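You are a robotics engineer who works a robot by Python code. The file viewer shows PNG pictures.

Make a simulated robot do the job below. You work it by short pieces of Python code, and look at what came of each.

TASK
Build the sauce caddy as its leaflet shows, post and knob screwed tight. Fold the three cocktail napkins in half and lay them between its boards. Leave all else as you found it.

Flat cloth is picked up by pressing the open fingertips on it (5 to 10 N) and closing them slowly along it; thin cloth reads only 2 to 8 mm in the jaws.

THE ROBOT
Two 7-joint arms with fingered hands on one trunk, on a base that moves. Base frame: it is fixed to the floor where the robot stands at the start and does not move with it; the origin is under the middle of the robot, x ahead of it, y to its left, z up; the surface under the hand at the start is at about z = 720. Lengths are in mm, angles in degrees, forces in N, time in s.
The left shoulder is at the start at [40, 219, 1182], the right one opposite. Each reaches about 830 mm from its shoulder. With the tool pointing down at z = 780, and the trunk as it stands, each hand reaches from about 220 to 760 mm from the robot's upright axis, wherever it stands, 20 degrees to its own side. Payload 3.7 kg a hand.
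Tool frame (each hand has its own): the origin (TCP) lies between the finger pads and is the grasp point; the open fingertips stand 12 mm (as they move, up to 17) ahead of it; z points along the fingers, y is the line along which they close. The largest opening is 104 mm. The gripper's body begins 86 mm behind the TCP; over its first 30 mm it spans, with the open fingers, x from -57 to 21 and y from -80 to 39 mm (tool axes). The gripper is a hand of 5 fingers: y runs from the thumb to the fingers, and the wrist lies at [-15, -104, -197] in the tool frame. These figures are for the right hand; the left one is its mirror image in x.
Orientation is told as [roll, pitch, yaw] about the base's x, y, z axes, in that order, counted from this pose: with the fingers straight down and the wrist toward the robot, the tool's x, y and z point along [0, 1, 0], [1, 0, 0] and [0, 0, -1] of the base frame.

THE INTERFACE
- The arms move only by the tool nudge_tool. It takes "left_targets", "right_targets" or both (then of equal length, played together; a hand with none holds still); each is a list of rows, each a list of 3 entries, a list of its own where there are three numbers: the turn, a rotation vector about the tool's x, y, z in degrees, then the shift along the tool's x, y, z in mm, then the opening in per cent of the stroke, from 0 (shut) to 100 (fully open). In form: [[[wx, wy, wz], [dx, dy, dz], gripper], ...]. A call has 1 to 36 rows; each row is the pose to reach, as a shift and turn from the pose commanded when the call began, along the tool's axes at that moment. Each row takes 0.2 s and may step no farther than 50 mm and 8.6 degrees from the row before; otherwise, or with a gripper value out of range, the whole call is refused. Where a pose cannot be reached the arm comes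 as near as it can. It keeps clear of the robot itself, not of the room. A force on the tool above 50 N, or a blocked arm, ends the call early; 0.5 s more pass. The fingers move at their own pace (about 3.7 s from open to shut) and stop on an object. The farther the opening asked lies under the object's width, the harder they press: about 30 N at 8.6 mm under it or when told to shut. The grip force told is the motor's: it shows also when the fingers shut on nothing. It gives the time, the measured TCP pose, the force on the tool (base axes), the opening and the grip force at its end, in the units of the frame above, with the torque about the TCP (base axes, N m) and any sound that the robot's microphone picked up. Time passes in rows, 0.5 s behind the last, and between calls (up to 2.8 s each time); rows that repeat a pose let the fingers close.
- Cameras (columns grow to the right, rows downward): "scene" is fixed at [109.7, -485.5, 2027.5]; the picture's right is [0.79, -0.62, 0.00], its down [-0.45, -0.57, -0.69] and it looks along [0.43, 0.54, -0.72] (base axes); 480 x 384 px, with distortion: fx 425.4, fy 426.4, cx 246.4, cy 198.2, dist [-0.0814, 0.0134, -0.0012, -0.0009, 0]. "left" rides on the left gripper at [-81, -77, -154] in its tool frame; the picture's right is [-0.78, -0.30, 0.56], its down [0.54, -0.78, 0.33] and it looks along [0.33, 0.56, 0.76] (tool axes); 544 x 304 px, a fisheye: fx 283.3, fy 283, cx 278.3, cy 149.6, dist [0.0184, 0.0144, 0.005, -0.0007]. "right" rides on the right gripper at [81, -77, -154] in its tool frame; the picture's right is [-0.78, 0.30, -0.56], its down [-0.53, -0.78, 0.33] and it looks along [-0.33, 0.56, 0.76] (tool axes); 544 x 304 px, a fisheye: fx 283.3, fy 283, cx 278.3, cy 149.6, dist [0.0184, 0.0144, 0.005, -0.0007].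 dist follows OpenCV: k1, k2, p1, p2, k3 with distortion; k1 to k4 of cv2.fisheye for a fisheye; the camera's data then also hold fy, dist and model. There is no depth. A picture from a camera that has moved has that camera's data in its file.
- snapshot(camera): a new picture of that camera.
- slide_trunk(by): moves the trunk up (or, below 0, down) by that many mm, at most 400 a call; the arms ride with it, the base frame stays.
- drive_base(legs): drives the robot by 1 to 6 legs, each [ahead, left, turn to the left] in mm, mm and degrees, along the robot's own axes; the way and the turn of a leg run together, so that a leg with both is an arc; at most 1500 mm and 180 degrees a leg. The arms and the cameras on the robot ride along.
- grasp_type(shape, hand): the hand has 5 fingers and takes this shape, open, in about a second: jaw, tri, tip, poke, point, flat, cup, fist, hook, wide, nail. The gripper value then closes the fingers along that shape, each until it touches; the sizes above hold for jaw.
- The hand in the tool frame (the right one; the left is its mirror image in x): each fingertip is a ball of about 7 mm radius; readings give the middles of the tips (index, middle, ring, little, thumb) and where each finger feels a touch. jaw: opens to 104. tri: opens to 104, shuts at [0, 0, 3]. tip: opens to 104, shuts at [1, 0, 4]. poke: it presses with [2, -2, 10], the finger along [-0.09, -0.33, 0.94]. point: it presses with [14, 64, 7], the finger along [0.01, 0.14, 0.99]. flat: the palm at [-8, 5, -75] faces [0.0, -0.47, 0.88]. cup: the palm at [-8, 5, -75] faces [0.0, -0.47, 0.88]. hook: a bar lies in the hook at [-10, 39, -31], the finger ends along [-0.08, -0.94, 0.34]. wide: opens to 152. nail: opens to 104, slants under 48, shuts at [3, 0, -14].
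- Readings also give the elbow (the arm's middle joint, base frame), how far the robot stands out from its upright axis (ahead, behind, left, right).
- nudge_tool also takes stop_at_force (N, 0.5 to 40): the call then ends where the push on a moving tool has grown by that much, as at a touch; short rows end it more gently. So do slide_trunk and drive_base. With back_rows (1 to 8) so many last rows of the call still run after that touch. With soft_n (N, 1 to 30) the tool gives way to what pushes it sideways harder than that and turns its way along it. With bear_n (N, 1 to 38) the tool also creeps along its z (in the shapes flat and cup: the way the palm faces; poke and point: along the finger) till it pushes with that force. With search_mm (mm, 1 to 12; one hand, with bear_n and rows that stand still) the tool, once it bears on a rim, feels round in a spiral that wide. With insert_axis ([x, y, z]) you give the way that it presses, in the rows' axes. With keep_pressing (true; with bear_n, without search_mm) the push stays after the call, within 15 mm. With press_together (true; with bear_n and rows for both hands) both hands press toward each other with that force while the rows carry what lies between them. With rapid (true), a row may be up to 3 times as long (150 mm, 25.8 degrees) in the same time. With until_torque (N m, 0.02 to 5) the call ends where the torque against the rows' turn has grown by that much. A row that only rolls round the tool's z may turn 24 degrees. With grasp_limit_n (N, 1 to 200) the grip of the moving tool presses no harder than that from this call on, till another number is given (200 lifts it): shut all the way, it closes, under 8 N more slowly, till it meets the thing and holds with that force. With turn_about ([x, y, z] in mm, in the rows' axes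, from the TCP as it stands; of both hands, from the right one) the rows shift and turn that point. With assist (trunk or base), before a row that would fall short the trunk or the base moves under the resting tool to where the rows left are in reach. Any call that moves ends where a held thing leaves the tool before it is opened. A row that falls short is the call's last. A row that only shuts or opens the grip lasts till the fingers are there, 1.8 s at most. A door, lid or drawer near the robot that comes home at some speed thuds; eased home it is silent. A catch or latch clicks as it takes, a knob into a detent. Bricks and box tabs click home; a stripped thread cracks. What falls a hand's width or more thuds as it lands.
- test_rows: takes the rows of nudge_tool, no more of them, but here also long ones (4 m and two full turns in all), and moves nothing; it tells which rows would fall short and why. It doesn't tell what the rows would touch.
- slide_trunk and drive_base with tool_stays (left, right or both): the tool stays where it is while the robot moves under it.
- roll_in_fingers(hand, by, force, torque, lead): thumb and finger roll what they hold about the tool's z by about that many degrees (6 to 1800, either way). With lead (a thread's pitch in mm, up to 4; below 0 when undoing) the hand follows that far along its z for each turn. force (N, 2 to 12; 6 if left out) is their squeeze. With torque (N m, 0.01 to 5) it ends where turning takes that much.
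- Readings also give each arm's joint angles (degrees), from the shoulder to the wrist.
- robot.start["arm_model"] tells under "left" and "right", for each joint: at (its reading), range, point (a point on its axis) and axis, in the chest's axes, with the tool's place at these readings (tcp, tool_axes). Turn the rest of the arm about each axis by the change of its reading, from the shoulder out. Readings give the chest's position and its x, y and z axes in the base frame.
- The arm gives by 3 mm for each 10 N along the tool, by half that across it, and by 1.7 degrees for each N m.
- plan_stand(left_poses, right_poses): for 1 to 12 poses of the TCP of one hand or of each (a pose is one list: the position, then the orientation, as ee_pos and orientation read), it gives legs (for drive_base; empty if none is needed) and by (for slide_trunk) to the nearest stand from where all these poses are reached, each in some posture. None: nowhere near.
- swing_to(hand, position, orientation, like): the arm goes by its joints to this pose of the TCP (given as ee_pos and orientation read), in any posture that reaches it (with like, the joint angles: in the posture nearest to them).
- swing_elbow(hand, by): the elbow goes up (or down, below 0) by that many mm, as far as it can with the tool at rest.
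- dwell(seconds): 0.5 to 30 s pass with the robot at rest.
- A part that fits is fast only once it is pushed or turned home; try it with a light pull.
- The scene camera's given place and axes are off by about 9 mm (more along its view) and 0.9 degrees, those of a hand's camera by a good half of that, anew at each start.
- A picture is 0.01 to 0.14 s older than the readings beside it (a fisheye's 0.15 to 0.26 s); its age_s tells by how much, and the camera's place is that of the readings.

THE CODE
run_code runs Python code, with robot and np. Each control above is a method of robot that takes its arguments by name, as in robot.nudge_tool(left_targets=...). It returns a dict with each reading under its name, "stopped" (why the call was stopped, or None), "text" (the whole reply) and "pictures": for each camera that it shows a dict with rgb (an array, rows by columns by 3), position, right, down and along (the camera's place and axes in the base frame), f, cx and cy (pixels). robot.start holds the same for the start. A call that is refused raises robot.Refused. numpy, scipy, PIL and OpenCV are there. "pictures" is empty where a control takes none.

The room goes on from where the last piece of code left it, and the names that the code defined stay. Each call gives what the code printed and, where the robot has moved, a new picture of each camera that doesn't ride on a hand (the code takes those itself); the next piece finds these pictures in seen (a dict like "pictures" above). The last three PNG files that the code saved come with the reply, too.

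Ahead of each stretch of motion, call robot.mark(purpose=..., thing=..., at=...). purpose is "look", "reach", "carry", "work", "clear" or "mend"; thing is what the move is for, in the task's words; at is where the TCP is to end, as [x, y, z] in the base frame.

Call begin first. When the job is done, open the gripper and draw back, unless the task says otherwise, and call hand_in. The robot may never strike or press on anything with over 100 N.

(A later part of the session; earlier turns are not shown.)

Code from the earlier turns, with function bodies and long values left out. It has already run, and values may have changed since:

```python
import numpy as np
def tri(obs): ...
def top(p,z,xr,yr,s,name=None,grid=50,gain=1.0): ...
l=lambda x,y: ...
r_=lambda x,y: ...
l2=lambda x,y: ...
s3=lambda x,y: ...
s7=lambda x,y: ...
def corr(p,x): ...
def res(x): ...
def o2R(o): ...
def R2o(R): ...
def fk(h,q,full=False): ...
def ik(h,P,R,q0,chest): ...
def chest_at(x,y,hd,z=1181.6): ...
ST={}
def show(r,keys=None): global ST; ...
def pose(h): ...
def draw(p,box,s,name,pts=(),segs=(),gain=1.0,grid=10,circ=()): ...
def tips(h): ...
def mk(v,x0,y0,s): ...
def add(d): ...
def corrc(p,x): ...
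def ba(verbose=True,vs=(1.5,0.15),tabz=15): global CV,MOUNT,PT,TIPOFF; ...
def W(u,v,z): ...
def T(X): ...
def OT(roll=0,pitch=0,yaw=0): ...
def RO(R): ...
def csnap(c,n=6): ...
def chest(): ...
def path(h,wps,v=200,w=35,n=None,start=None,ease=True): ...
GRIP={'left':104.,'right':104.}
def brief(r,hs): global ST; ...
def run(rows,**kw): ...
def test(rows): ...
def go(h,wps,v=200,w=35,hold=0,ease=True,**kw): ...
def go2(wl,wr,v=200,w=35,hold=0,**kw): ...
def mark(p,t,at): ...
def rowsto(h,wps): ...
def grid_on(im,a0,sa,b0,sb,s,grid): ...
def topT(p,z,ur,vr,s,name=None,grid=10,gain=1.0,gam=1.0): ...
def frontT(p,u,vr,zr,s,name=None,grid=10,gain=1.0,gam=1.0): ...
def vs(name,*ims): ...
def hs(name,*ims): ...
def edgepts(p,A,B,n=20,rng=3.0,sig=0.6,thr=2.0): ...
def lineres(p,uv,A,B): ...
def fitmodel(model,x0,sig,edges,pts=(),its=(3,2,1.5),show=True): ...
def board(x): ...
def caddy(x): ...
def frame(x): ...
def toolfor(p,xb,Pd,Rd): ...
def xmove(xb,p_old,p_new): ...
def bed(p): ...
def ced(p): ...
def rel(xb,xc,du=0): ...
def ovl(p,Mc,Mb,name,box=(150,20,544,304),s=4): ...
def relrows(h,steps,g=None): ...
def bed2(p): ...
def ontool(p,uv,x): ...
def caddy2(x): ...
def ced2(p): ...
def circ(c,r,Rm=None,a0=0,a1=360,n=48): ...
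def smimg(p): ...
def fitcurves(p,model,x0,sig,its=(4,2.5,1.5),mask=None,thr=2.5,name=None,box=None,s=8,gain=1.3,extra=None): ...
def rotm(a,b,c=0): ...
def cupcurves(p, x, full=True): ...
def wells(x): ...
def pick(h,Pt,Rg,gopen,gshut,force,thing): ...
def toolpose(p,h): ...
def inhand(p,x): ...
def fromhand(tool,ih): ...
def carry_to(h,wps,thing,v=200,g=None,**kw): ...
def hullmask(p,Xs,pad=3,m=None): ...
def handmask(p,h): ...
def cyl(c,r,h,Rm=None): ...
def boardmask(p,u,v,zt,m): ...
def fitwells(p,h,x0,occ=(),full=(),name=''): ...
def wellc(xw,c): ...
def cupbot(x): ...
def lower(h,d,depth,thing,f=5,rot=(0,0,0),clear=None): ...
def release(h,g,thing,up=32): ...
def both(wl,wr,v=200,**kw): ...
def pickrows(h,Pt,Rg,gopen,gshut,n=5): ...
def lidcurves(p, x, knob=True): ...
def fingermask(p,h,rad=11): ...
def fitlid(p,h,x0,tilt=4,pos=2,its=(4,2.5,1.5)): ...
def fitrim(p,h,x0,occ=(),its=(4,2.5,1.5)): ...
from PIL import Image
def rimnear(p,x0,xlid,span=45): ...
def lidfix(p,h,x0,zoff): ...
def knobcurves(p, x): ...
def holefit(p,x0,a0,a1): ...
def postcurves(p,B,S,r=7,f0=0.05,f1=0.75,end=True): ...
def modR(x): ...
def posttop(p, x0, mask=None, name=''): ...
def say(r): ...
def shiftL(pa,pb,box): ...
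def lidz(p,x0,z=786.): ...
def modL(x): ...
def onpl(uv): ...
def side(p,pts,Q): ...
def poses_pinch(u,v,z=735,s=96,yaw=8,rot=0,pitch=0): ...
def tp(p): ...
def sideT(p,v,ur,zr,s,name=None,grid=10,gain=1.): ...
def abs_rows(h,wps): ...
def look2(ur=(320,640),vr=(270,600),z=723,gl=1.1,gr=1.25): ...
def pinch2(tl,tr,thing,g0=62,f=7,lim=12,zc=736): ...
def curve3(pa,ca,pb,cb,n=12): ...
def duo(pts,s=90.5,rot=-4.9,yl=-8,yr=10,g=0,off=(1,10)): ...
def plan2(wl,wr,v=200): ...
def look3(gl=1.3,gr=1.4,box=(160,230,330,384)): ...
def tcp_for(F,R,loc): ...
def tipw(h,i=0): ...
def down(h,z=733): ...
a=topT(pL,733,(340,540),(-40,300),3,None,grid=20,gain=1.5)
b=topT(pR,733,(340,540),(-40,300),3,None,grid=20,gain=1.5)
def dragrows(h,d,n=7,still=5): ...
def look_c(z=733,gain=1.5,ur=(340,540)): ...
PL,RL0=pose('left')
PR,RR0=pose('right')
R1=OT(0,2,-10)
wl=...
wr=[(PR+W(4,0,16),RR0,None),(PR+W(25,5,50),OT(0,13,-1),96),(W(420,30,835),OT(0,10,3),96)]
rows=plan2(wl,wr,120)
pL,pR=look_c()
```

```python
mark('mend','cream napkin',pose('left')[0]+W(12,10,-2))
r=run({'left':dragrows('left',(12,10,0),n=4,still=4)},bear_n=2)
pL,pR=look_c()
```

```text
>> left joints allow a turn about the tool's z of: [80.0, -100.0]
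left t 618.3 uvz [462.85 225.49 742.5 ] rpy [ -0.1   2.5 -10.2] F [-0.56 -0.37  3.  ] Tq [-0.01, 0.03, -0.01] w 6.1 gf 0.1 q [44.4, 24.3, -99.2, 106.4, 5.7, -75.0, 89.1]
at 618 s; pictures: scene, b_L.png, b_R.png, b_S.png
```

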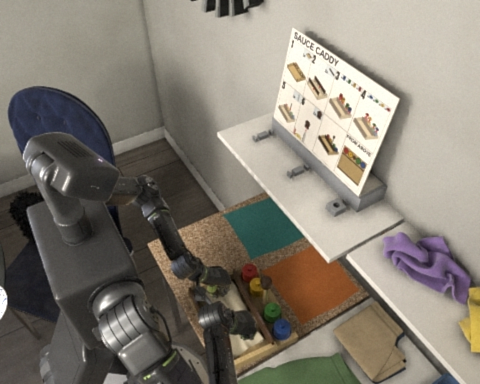

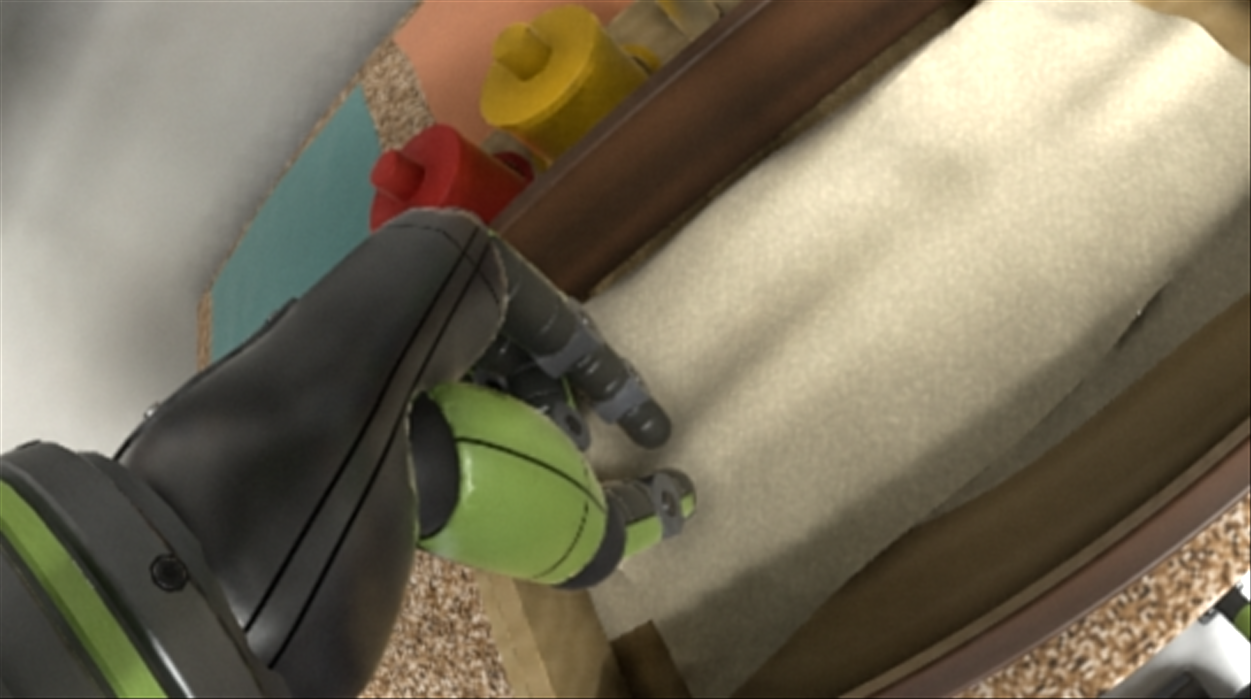

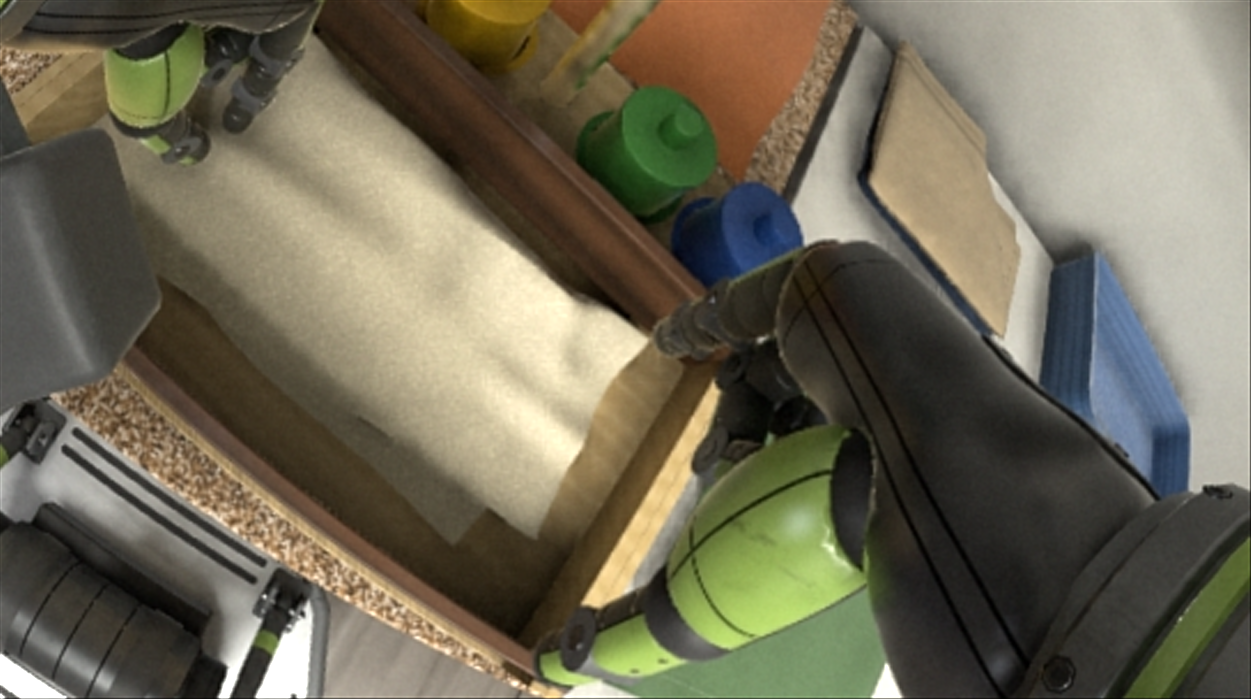

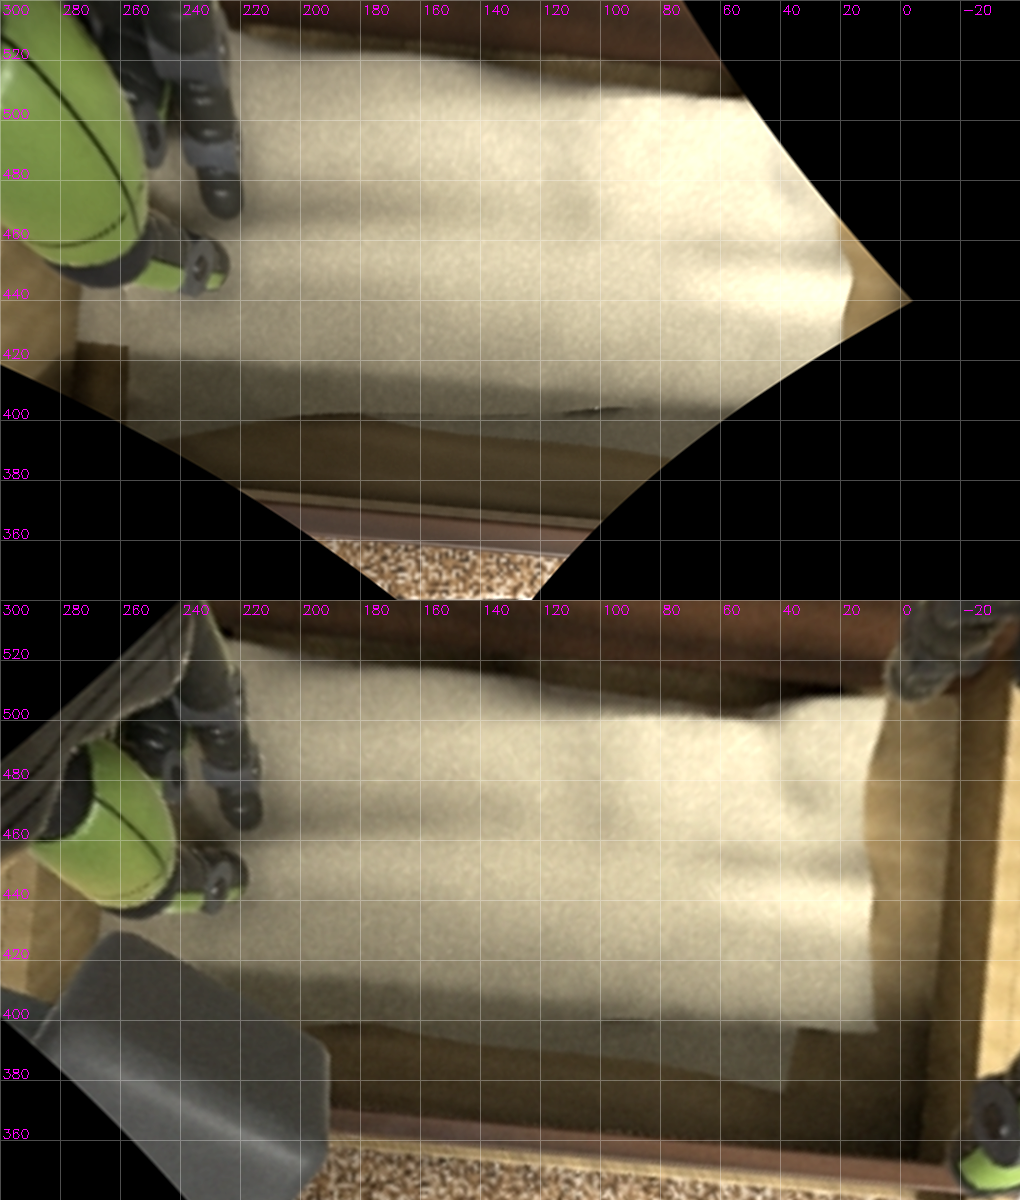

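```python
PL,RL0=pose('left')
mark('mend','cream napkin',PL+W(-45,15,85))
wl=[(PL+W(0,0,14),RL0,10),(PL+W(-15,5,55),OT(-2,8,-10),20),(W(410,243,828),OT(-4,13,-9),30)]
r=run({'left':path('left',wl,130)})
for h in ('left','right'):
    r=robot.grasp_type(shape='tri',hand=h); GRIP[h]=104; brief(r,[h]); print(ST[h+'_fingertips'])
pL,pR=look_c()
```

```text
>> left joints allow a turn about the tool's z of: [70.0, -80.0]
left t 620.1 uvz [409.98 243.03 826.9 ] rpy [-3.7 12.8 -8.7] F [0.1  0.01 0.2 ] Tq [-0.01, 0.03, 0.01] w 28.8 gf 0.0 q [48.3, 30.5, -92.3, 125.9, 23.1, -87.5, 88.0]
left t 621.0 uvz [410.21 242.86 826.8 ] rpy [-3.7 12.8 -8.7] F [0.  0.  0.2] Tq [-0.02, 0.02, 0.0] w 92.2 gf 0.1 q [48.3, 30.5, -92.3, 125.8, 23.1, -87.5, 88.0]
[[-8.4, 57.2, 2.8], [9.1, 54.2, 4.0], [25.4, -7.1, -55.2], [36.4, -7.7, -61.6], [-0.5, -58.0, 2.4]]
right t 622.0 uvz [417.13  29.84 831.1 ] rpy [-0.4 10.2  2.7] F [-0.06 -0.31  0.  ] Tq [0.05, -0.02, 0.02] w 96.6 gf 0.1 q [18.7, 53.9, -59.8, 135.4, 16.7, -82.3, 67.5]
[[7.6, 57.1, 3.0], [-9.0, 55.0, 5.0], [-25.4, -6.7, -55.8], [-36.3, -8.2, -61.8], [-0.3, -58.7, 2.4]]
at 625 s; pictures: scene, b_L.png, b_R.png, b_S.png
```

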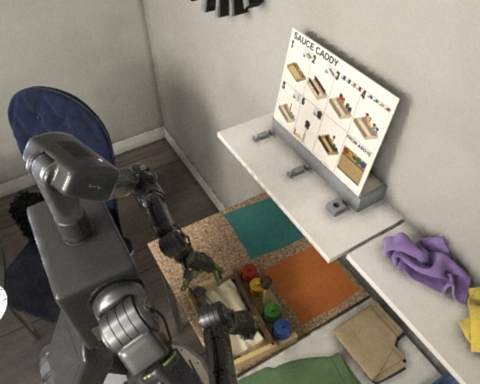

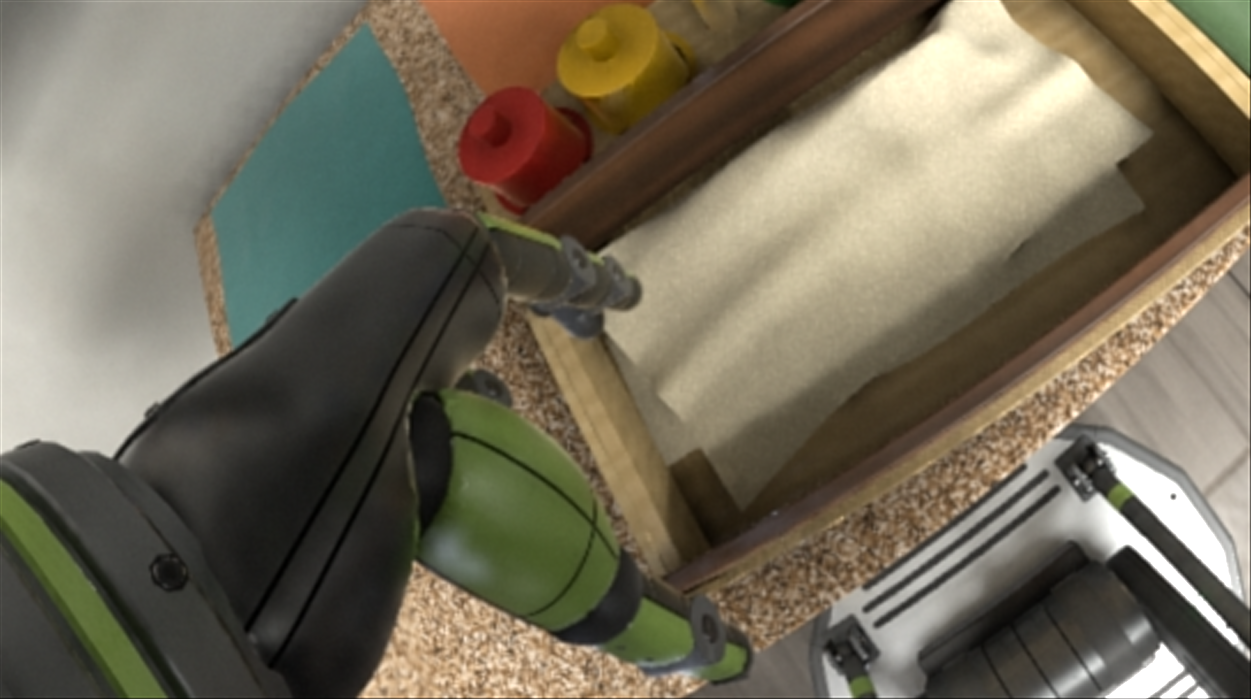

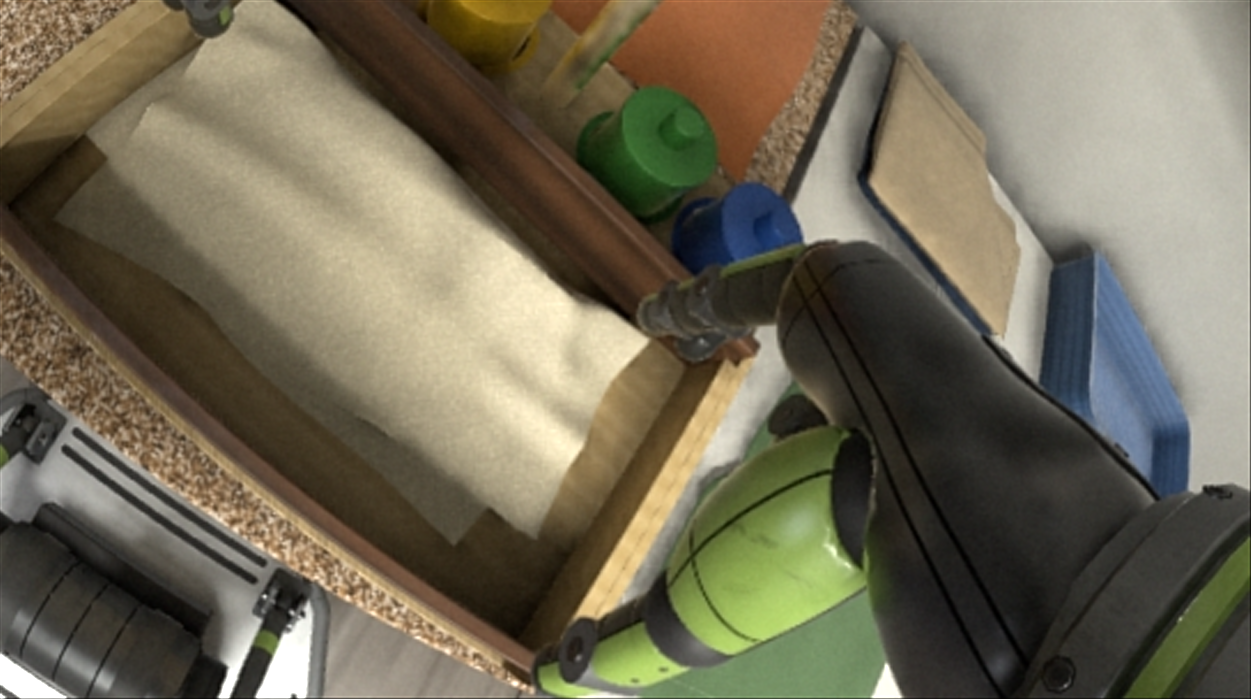

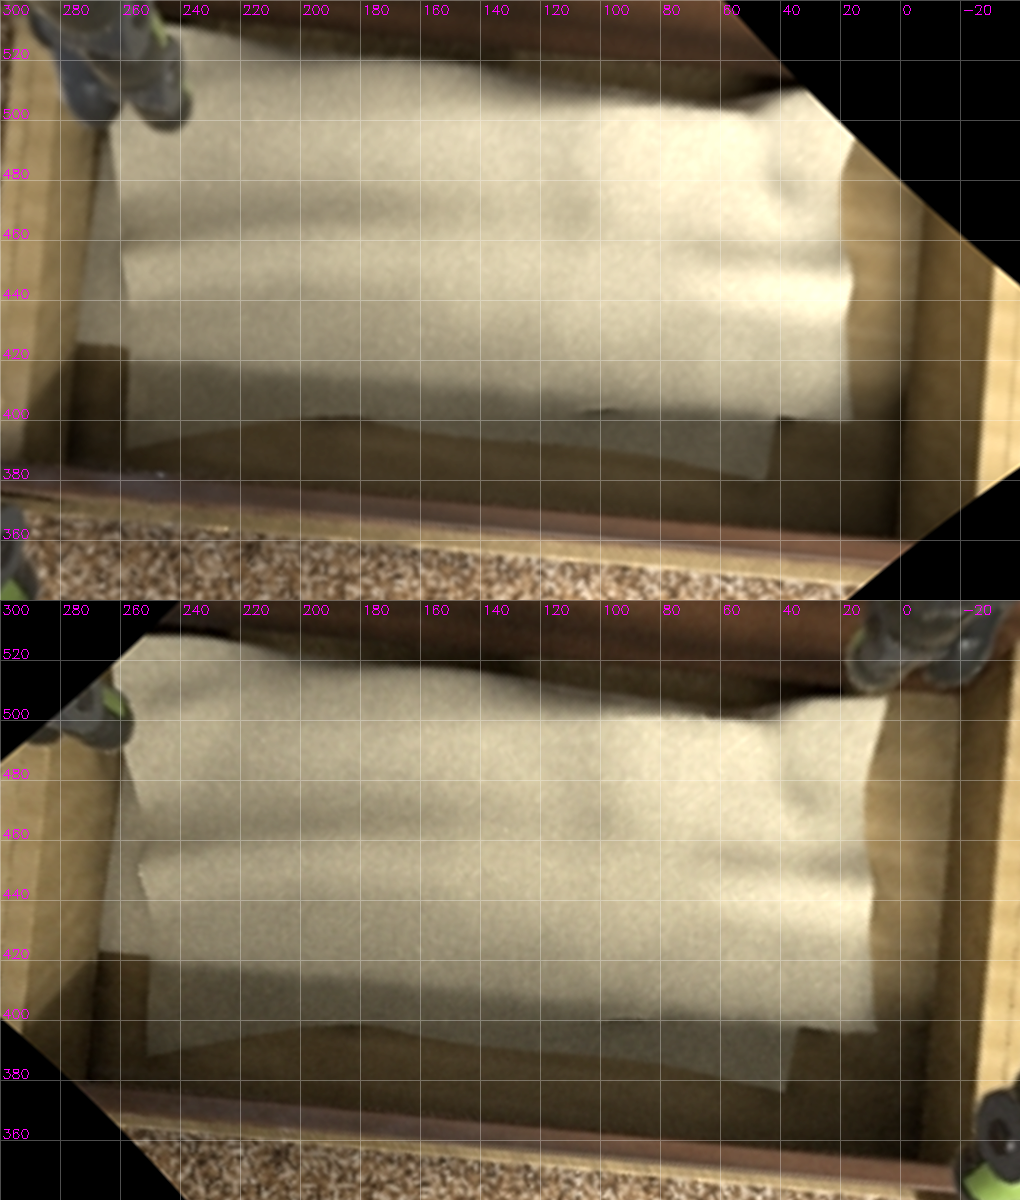

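```python
g=86
RL=OT(-5,17,-8); RR=OT(5,17,-2)
locL=[9,47.5,5.5]; locR=[-9,47.5,5.5]
wl=[(tcp_for((412,246,790),RL,locL),RL,g),(tcp_for((402,246,762),RL,locL),RL,g),(tcp_for((402,246,750),RL,locL),RL,g)]
wr=[(tcp_for((405,45,792),RR,locR),RR,g),(tcp_for((388,48,762),RR,locR),RR,g),(tcp_for((387,48,750),RR,locR),RR,g)]
rows=plan2(wl,wr,100); t=test(rows)
if 'every row' in t['text']:
    mark('mend','cream napkin',wr[-1][0]); r=run(rows)
    for h in ('left','right'): print(h,[T(tipw(h,i)) for i in (0,1,2,4)])
    pL,pR=look_c()
```

```text
test: every row is in reach
left fingertips at the last pose, as now bent (base frame): [[434.0, 178.0, 751.0], [438.0, 195.0, 748.0], [399.0, 227.0, 822.0], [402.0, 238.0, 828.0], [328.0, 215.0, 786.0]]
right fingertips at the last pose, as now bent (base frame): [[404.0, 19.0, 751.0], [401.0, 2.0, 749.0], [353.0, -13.0, 824.0], [351.0, -24.0, 829.0], [292.0, 27.0, 786.0]]
>> left joints allow a turn about the tool's z of: [70.0, -80.0]
>> right joints allow a turn about the tool's z of: [40.0, -260.0]
left t 629.5 uvz [356.73 243.92 769.9 ] rpy [-5.3 17.  -8.2] F [0.09 0.11 0.3 ] Tq [-0.03, 0.03, -0.01] w 86.4 gf 0.0 q [40.3, 30.8, -97.3, 122.6, 16.3, -82.7, 91.7]
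right t 629.5 uvz [343.64  58.59 770.9 ] rpy [ 5.1 16.9 -1.7] F [-0.36 -0.34  0.3 ] Tq [0.05, -0.04, 0.02] w 83.8 gf 0.0 q [7.8, 51.0, -64.8, 132.0, 8.4, -77.2, 77.7]
left [array([401.87, 227.71, 752.58]), array([404.43, 245.07, 751.07]), array([369.57, 272.77, 822.29]), array([307.97, 250.45, 781.73])]
right [array([391.28,  65.96, 753.54]), array([389.77,  48.31, 751.67]), array([351.24,  28.63, 823.58]), array([294.44,  60.7 , 782.88])]
at 629 s; pictures: scene, b_L.png, b_R.png, b_S.png
```

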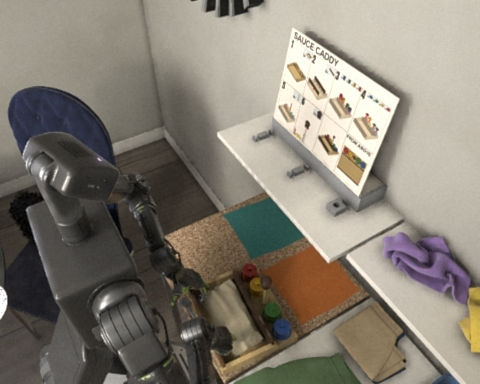

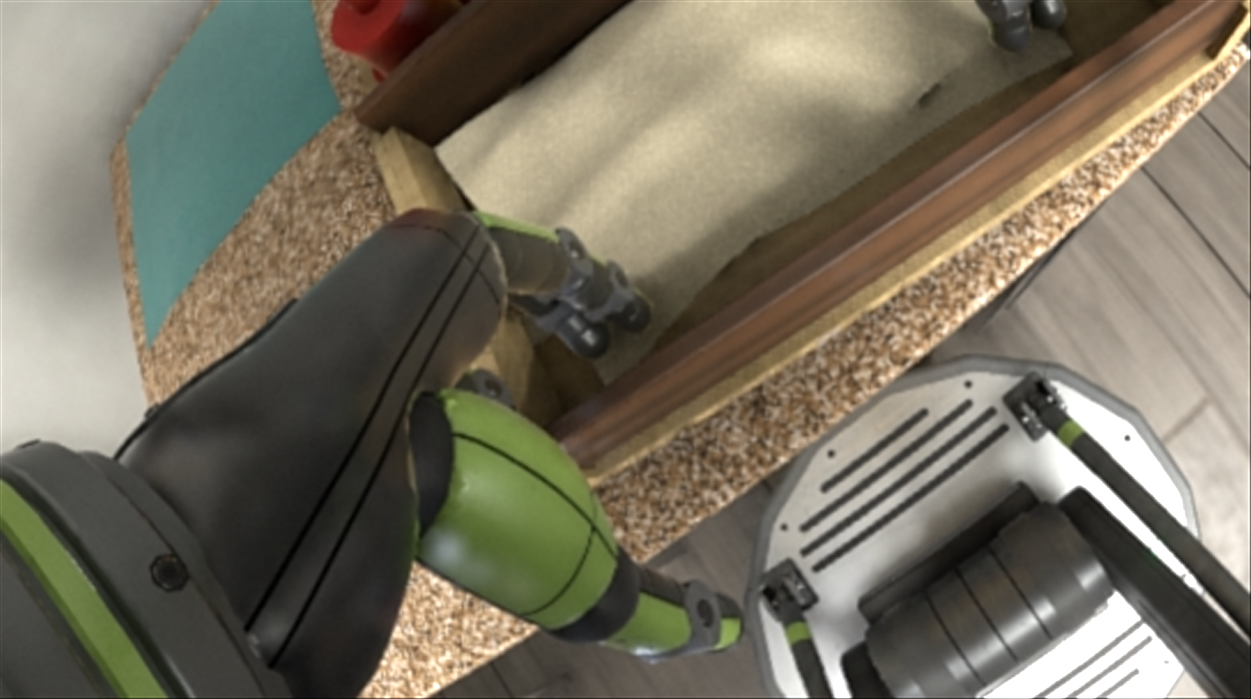

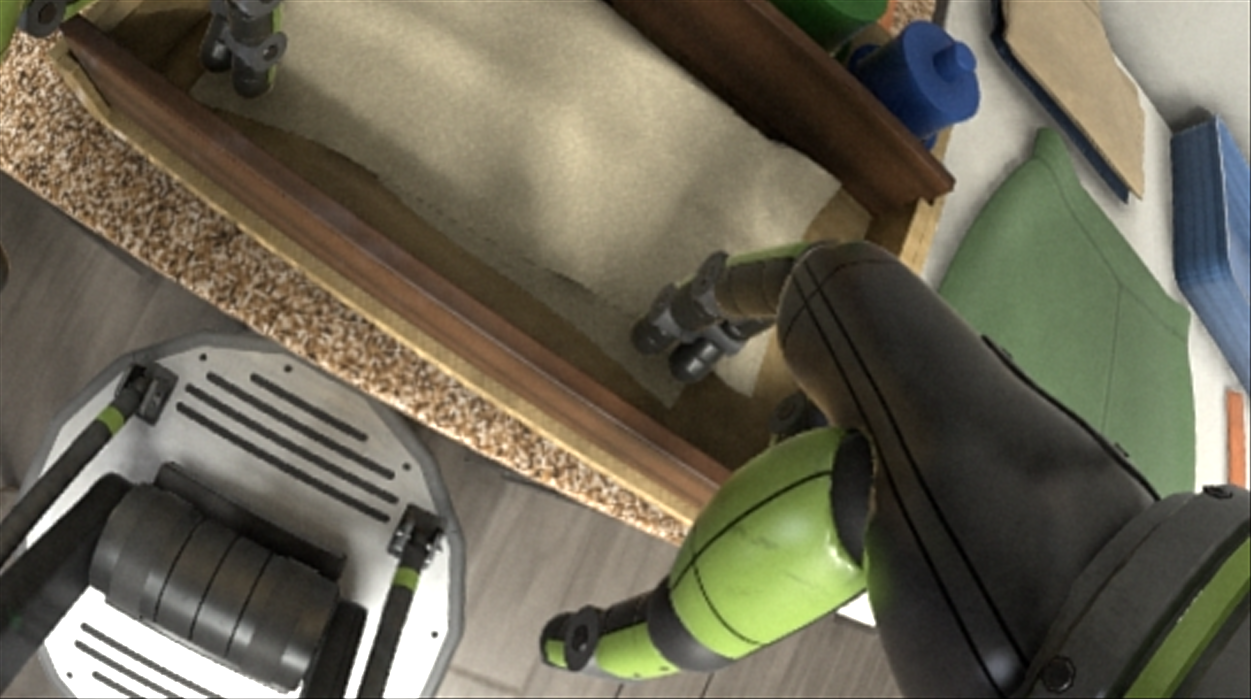

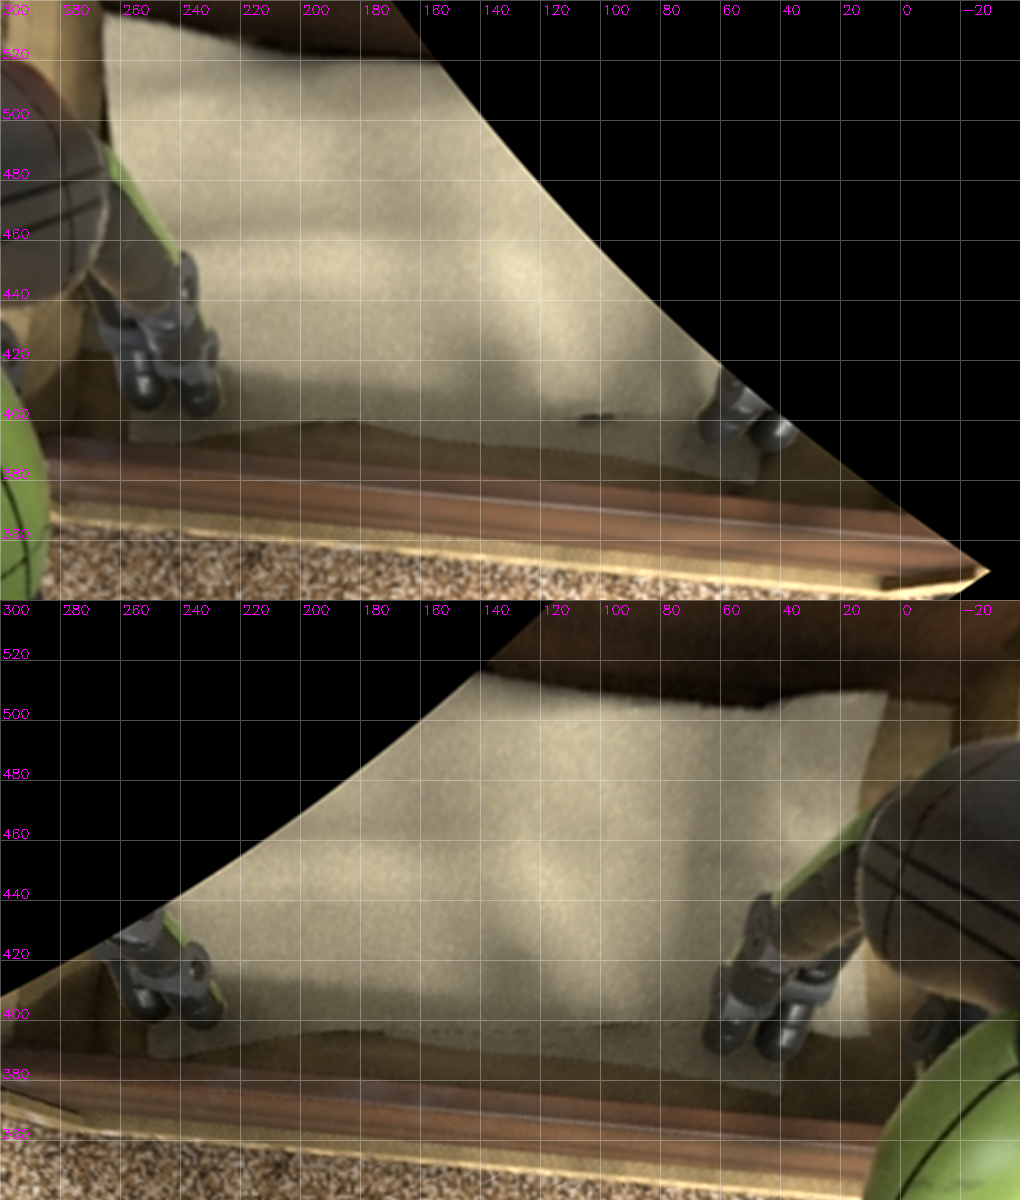

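```python
mark('mend','cream napkin',pose('right')[0]+W(2,-28,-14))
run({'left':relrows('left',[([0,0,-6],[0,0,0]),([0,0,-9],[0,0,0])]),'right':relrows('right',[([-2,0,-6],[0,0,0]),([-3,0,-10],[0,0,0])])})
r=run({'left':dragrows('left',(11,3,0),n=8,still=6),'right':dragrows('right',(3,-27,0),n=8,still=6)},bear_n=4)
for h in ('left','right'): print(h,[T(tipw(h,i)) for i in (0,1)])
pL,pR=look_c()
```

```text
>> left joints allow a turn about the tool's z of: [80.0, -90.0]
>> right joints allow a turn about the tool's z of: [50.0, -60.0]
left t 630.1 uvz [356.39 243.38 761.4 ] rpy [-5.3 17.1 -8.3] F [-0.1  -0.01  0.5 ] Tq [0.0, 0.0, 0.01] w 86.4 gf 0.1 q [40.6, 30.5, -98.6, 121.3, 15.8, -81.2, 92.5]
right t 630.1 uvz [340.73  57.64 760.8 ] rpy [ 5.  16.9 -1.7] F [-0.16 -0.32  0.2 ] Tq [0.05, -0.02, 0.03] w 83.8 gf 0.0 q [6.9, 50.8, -65.2, 130.7, 7.1, -75.7, 78.0]
>> left_touch: [-, [13.0, 49.4, 12.7], -, -, -]
>> left joints allow a turn about the tool's z of: [70.0, -90.0]
>> right joints allow a turn about the tool's z of: [50.0, -50.0]
left t 633.4 uvz [364.35 245.91 756.  ] rpy [-5.4 16.7 -8.4] F [-1.33 -0.66  5.3 ] Tq [-0.03, -0.18, -0.02] w 85.4 gf 0.0 q [40.6, 31.0, -98.2, 119.7, 15.8, -79.3, 91.5]
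right t 633.4 uvz [341.86  33.11 756.3 ] rpy [ 5.2 16.4 -1.5] F [-0.3   0.87  4.5 ] Tq [0.02, -0.21, 0.08] w 83.5 gf 0.0 q [5.5, 55.7, -63.9, 130.2, 7.8, -70.1, 78.0]
left [array([409.53, 229.53, 738.94]), array([410.21, 247.56, 736.92])]
right [array([389.63,  40.66, 739.37]), array([388.19,  23.01, 737.46])]
at 634 s; pictures: scene, b_L.png, b_R.png, b_S.png
```

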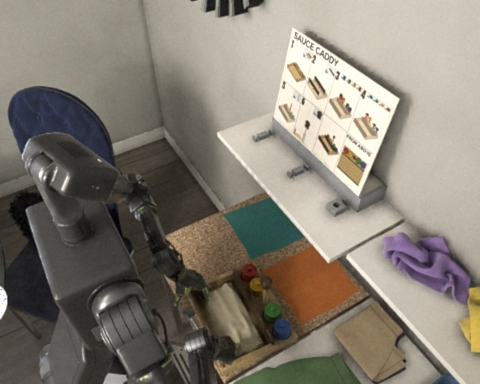

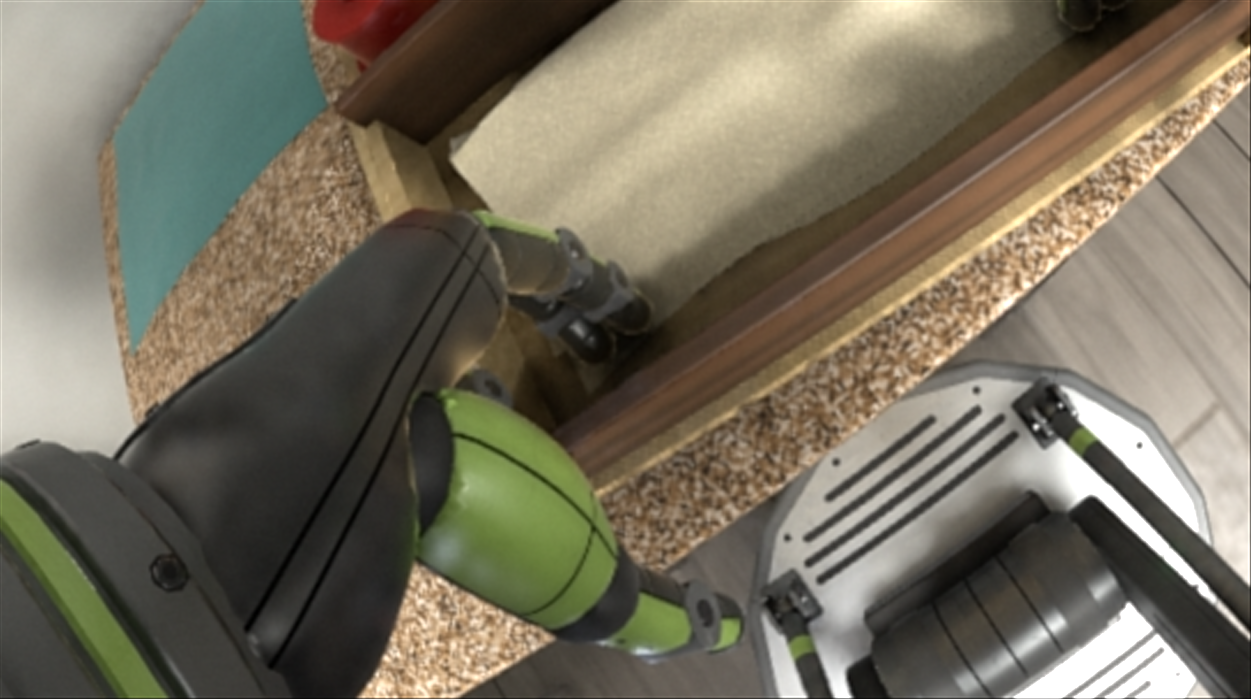

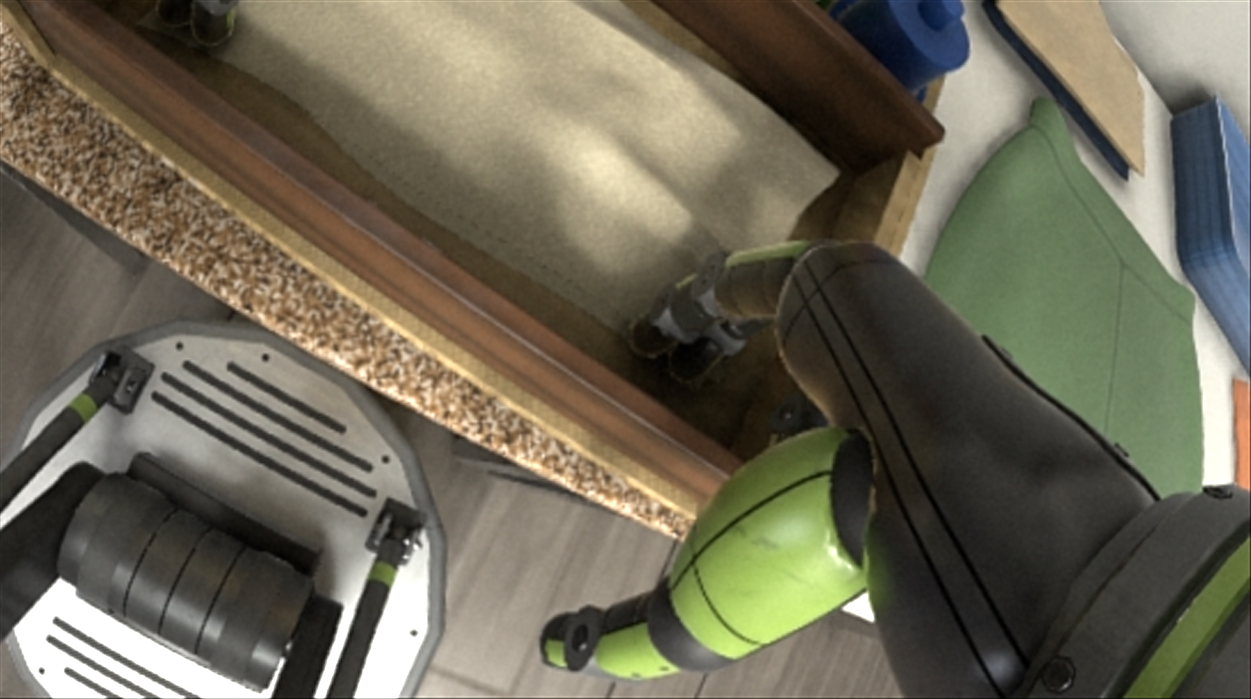

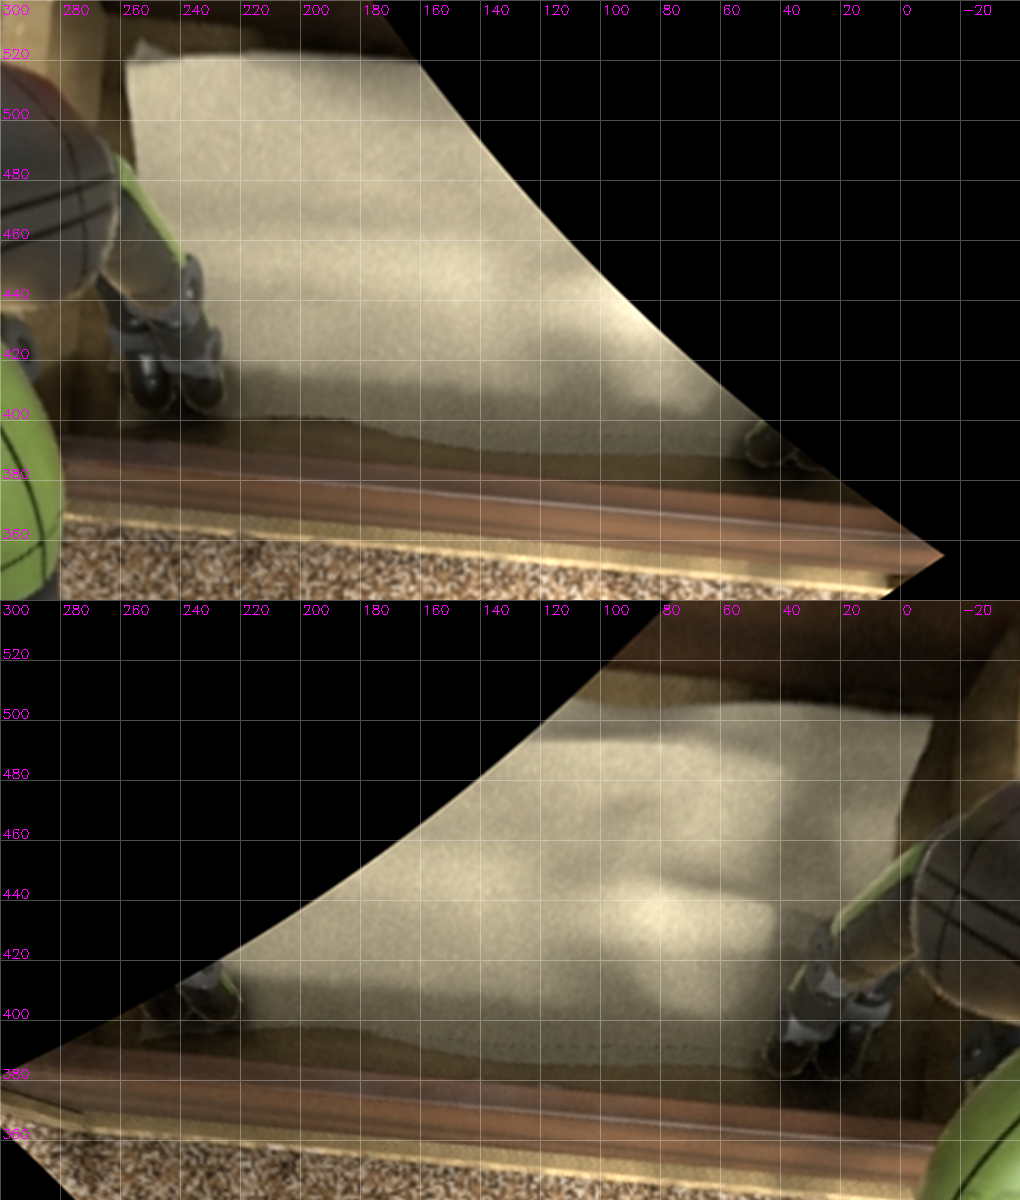

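```python
PL,RL0=pose('left'); PR,RR0=pose('right')
wl=[(PL+W(1,0,18),RL0,None),(PL+W(15,0,55),OT(-4,15,-9),80),(W(435,262,845),OT(-1,10,-11),70)]
wr=[(PR+W(1,0,18),RR0,None),(PR+W(15,6,55),OT(4,15,0),80),(W(425,62,845),OT(1,10,4),70)]
rows=plan2(wl,wr,150); t=test(rows)
mark('clear','cream napkin',wr[-1][0]); r=run(rows)
pL,pR=look_c(z=735,gain=1.3)
```

```text
test: every row is in reach
left fingertips at the last pose, as now bent (base frame): [[508.0, 187.0, 829.0], [511.0, 205.0, 830.0], [475.0, 234.0, 897.0], [478.0, 245.0, 904.0], [416.0, 225.0, 848.0]]
right fingertips at the last pose, as now bent (base frame): [[479.0, 17.0, 829.0], [479.0, 0.0, 828.0], [432.0, -15.0, 897.0], [431.0, -26.0, 903.0], [379.0, 14.0, 848.0]]
>> left joints allow a turn about the tool's z of: [250.0, -90.0]
>> right joints allow a turn about the tool's z of: [30.0, -250.0]
left t 635.4 uvz [436.87 262.96 842.3 ] rpy [ -0.8  10.4 -10.6] F [-0.3  -0.03  0.2 ] Tq [-0.02, -0.02, 0.01] w 70.7 gf 0.1 q [51.9, 33.2, -91.5, 126.4, 24.6, -87.0, 83.3]
right t 635.4 uvz [426.13  60.88 841.7 ] rpy [ 1.2 10.6  3.6] F [-0.19 -0.12  0.  ] Tq [0.03, -0.03, 0.01] w 71.4 gf 0.1 q [21.1, 47.7, -59.2, 134.5, 18.2, -86.9, 66.2]
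at 635 s; pictures: scene, b_L.png, b_R.png, b_S.png
```

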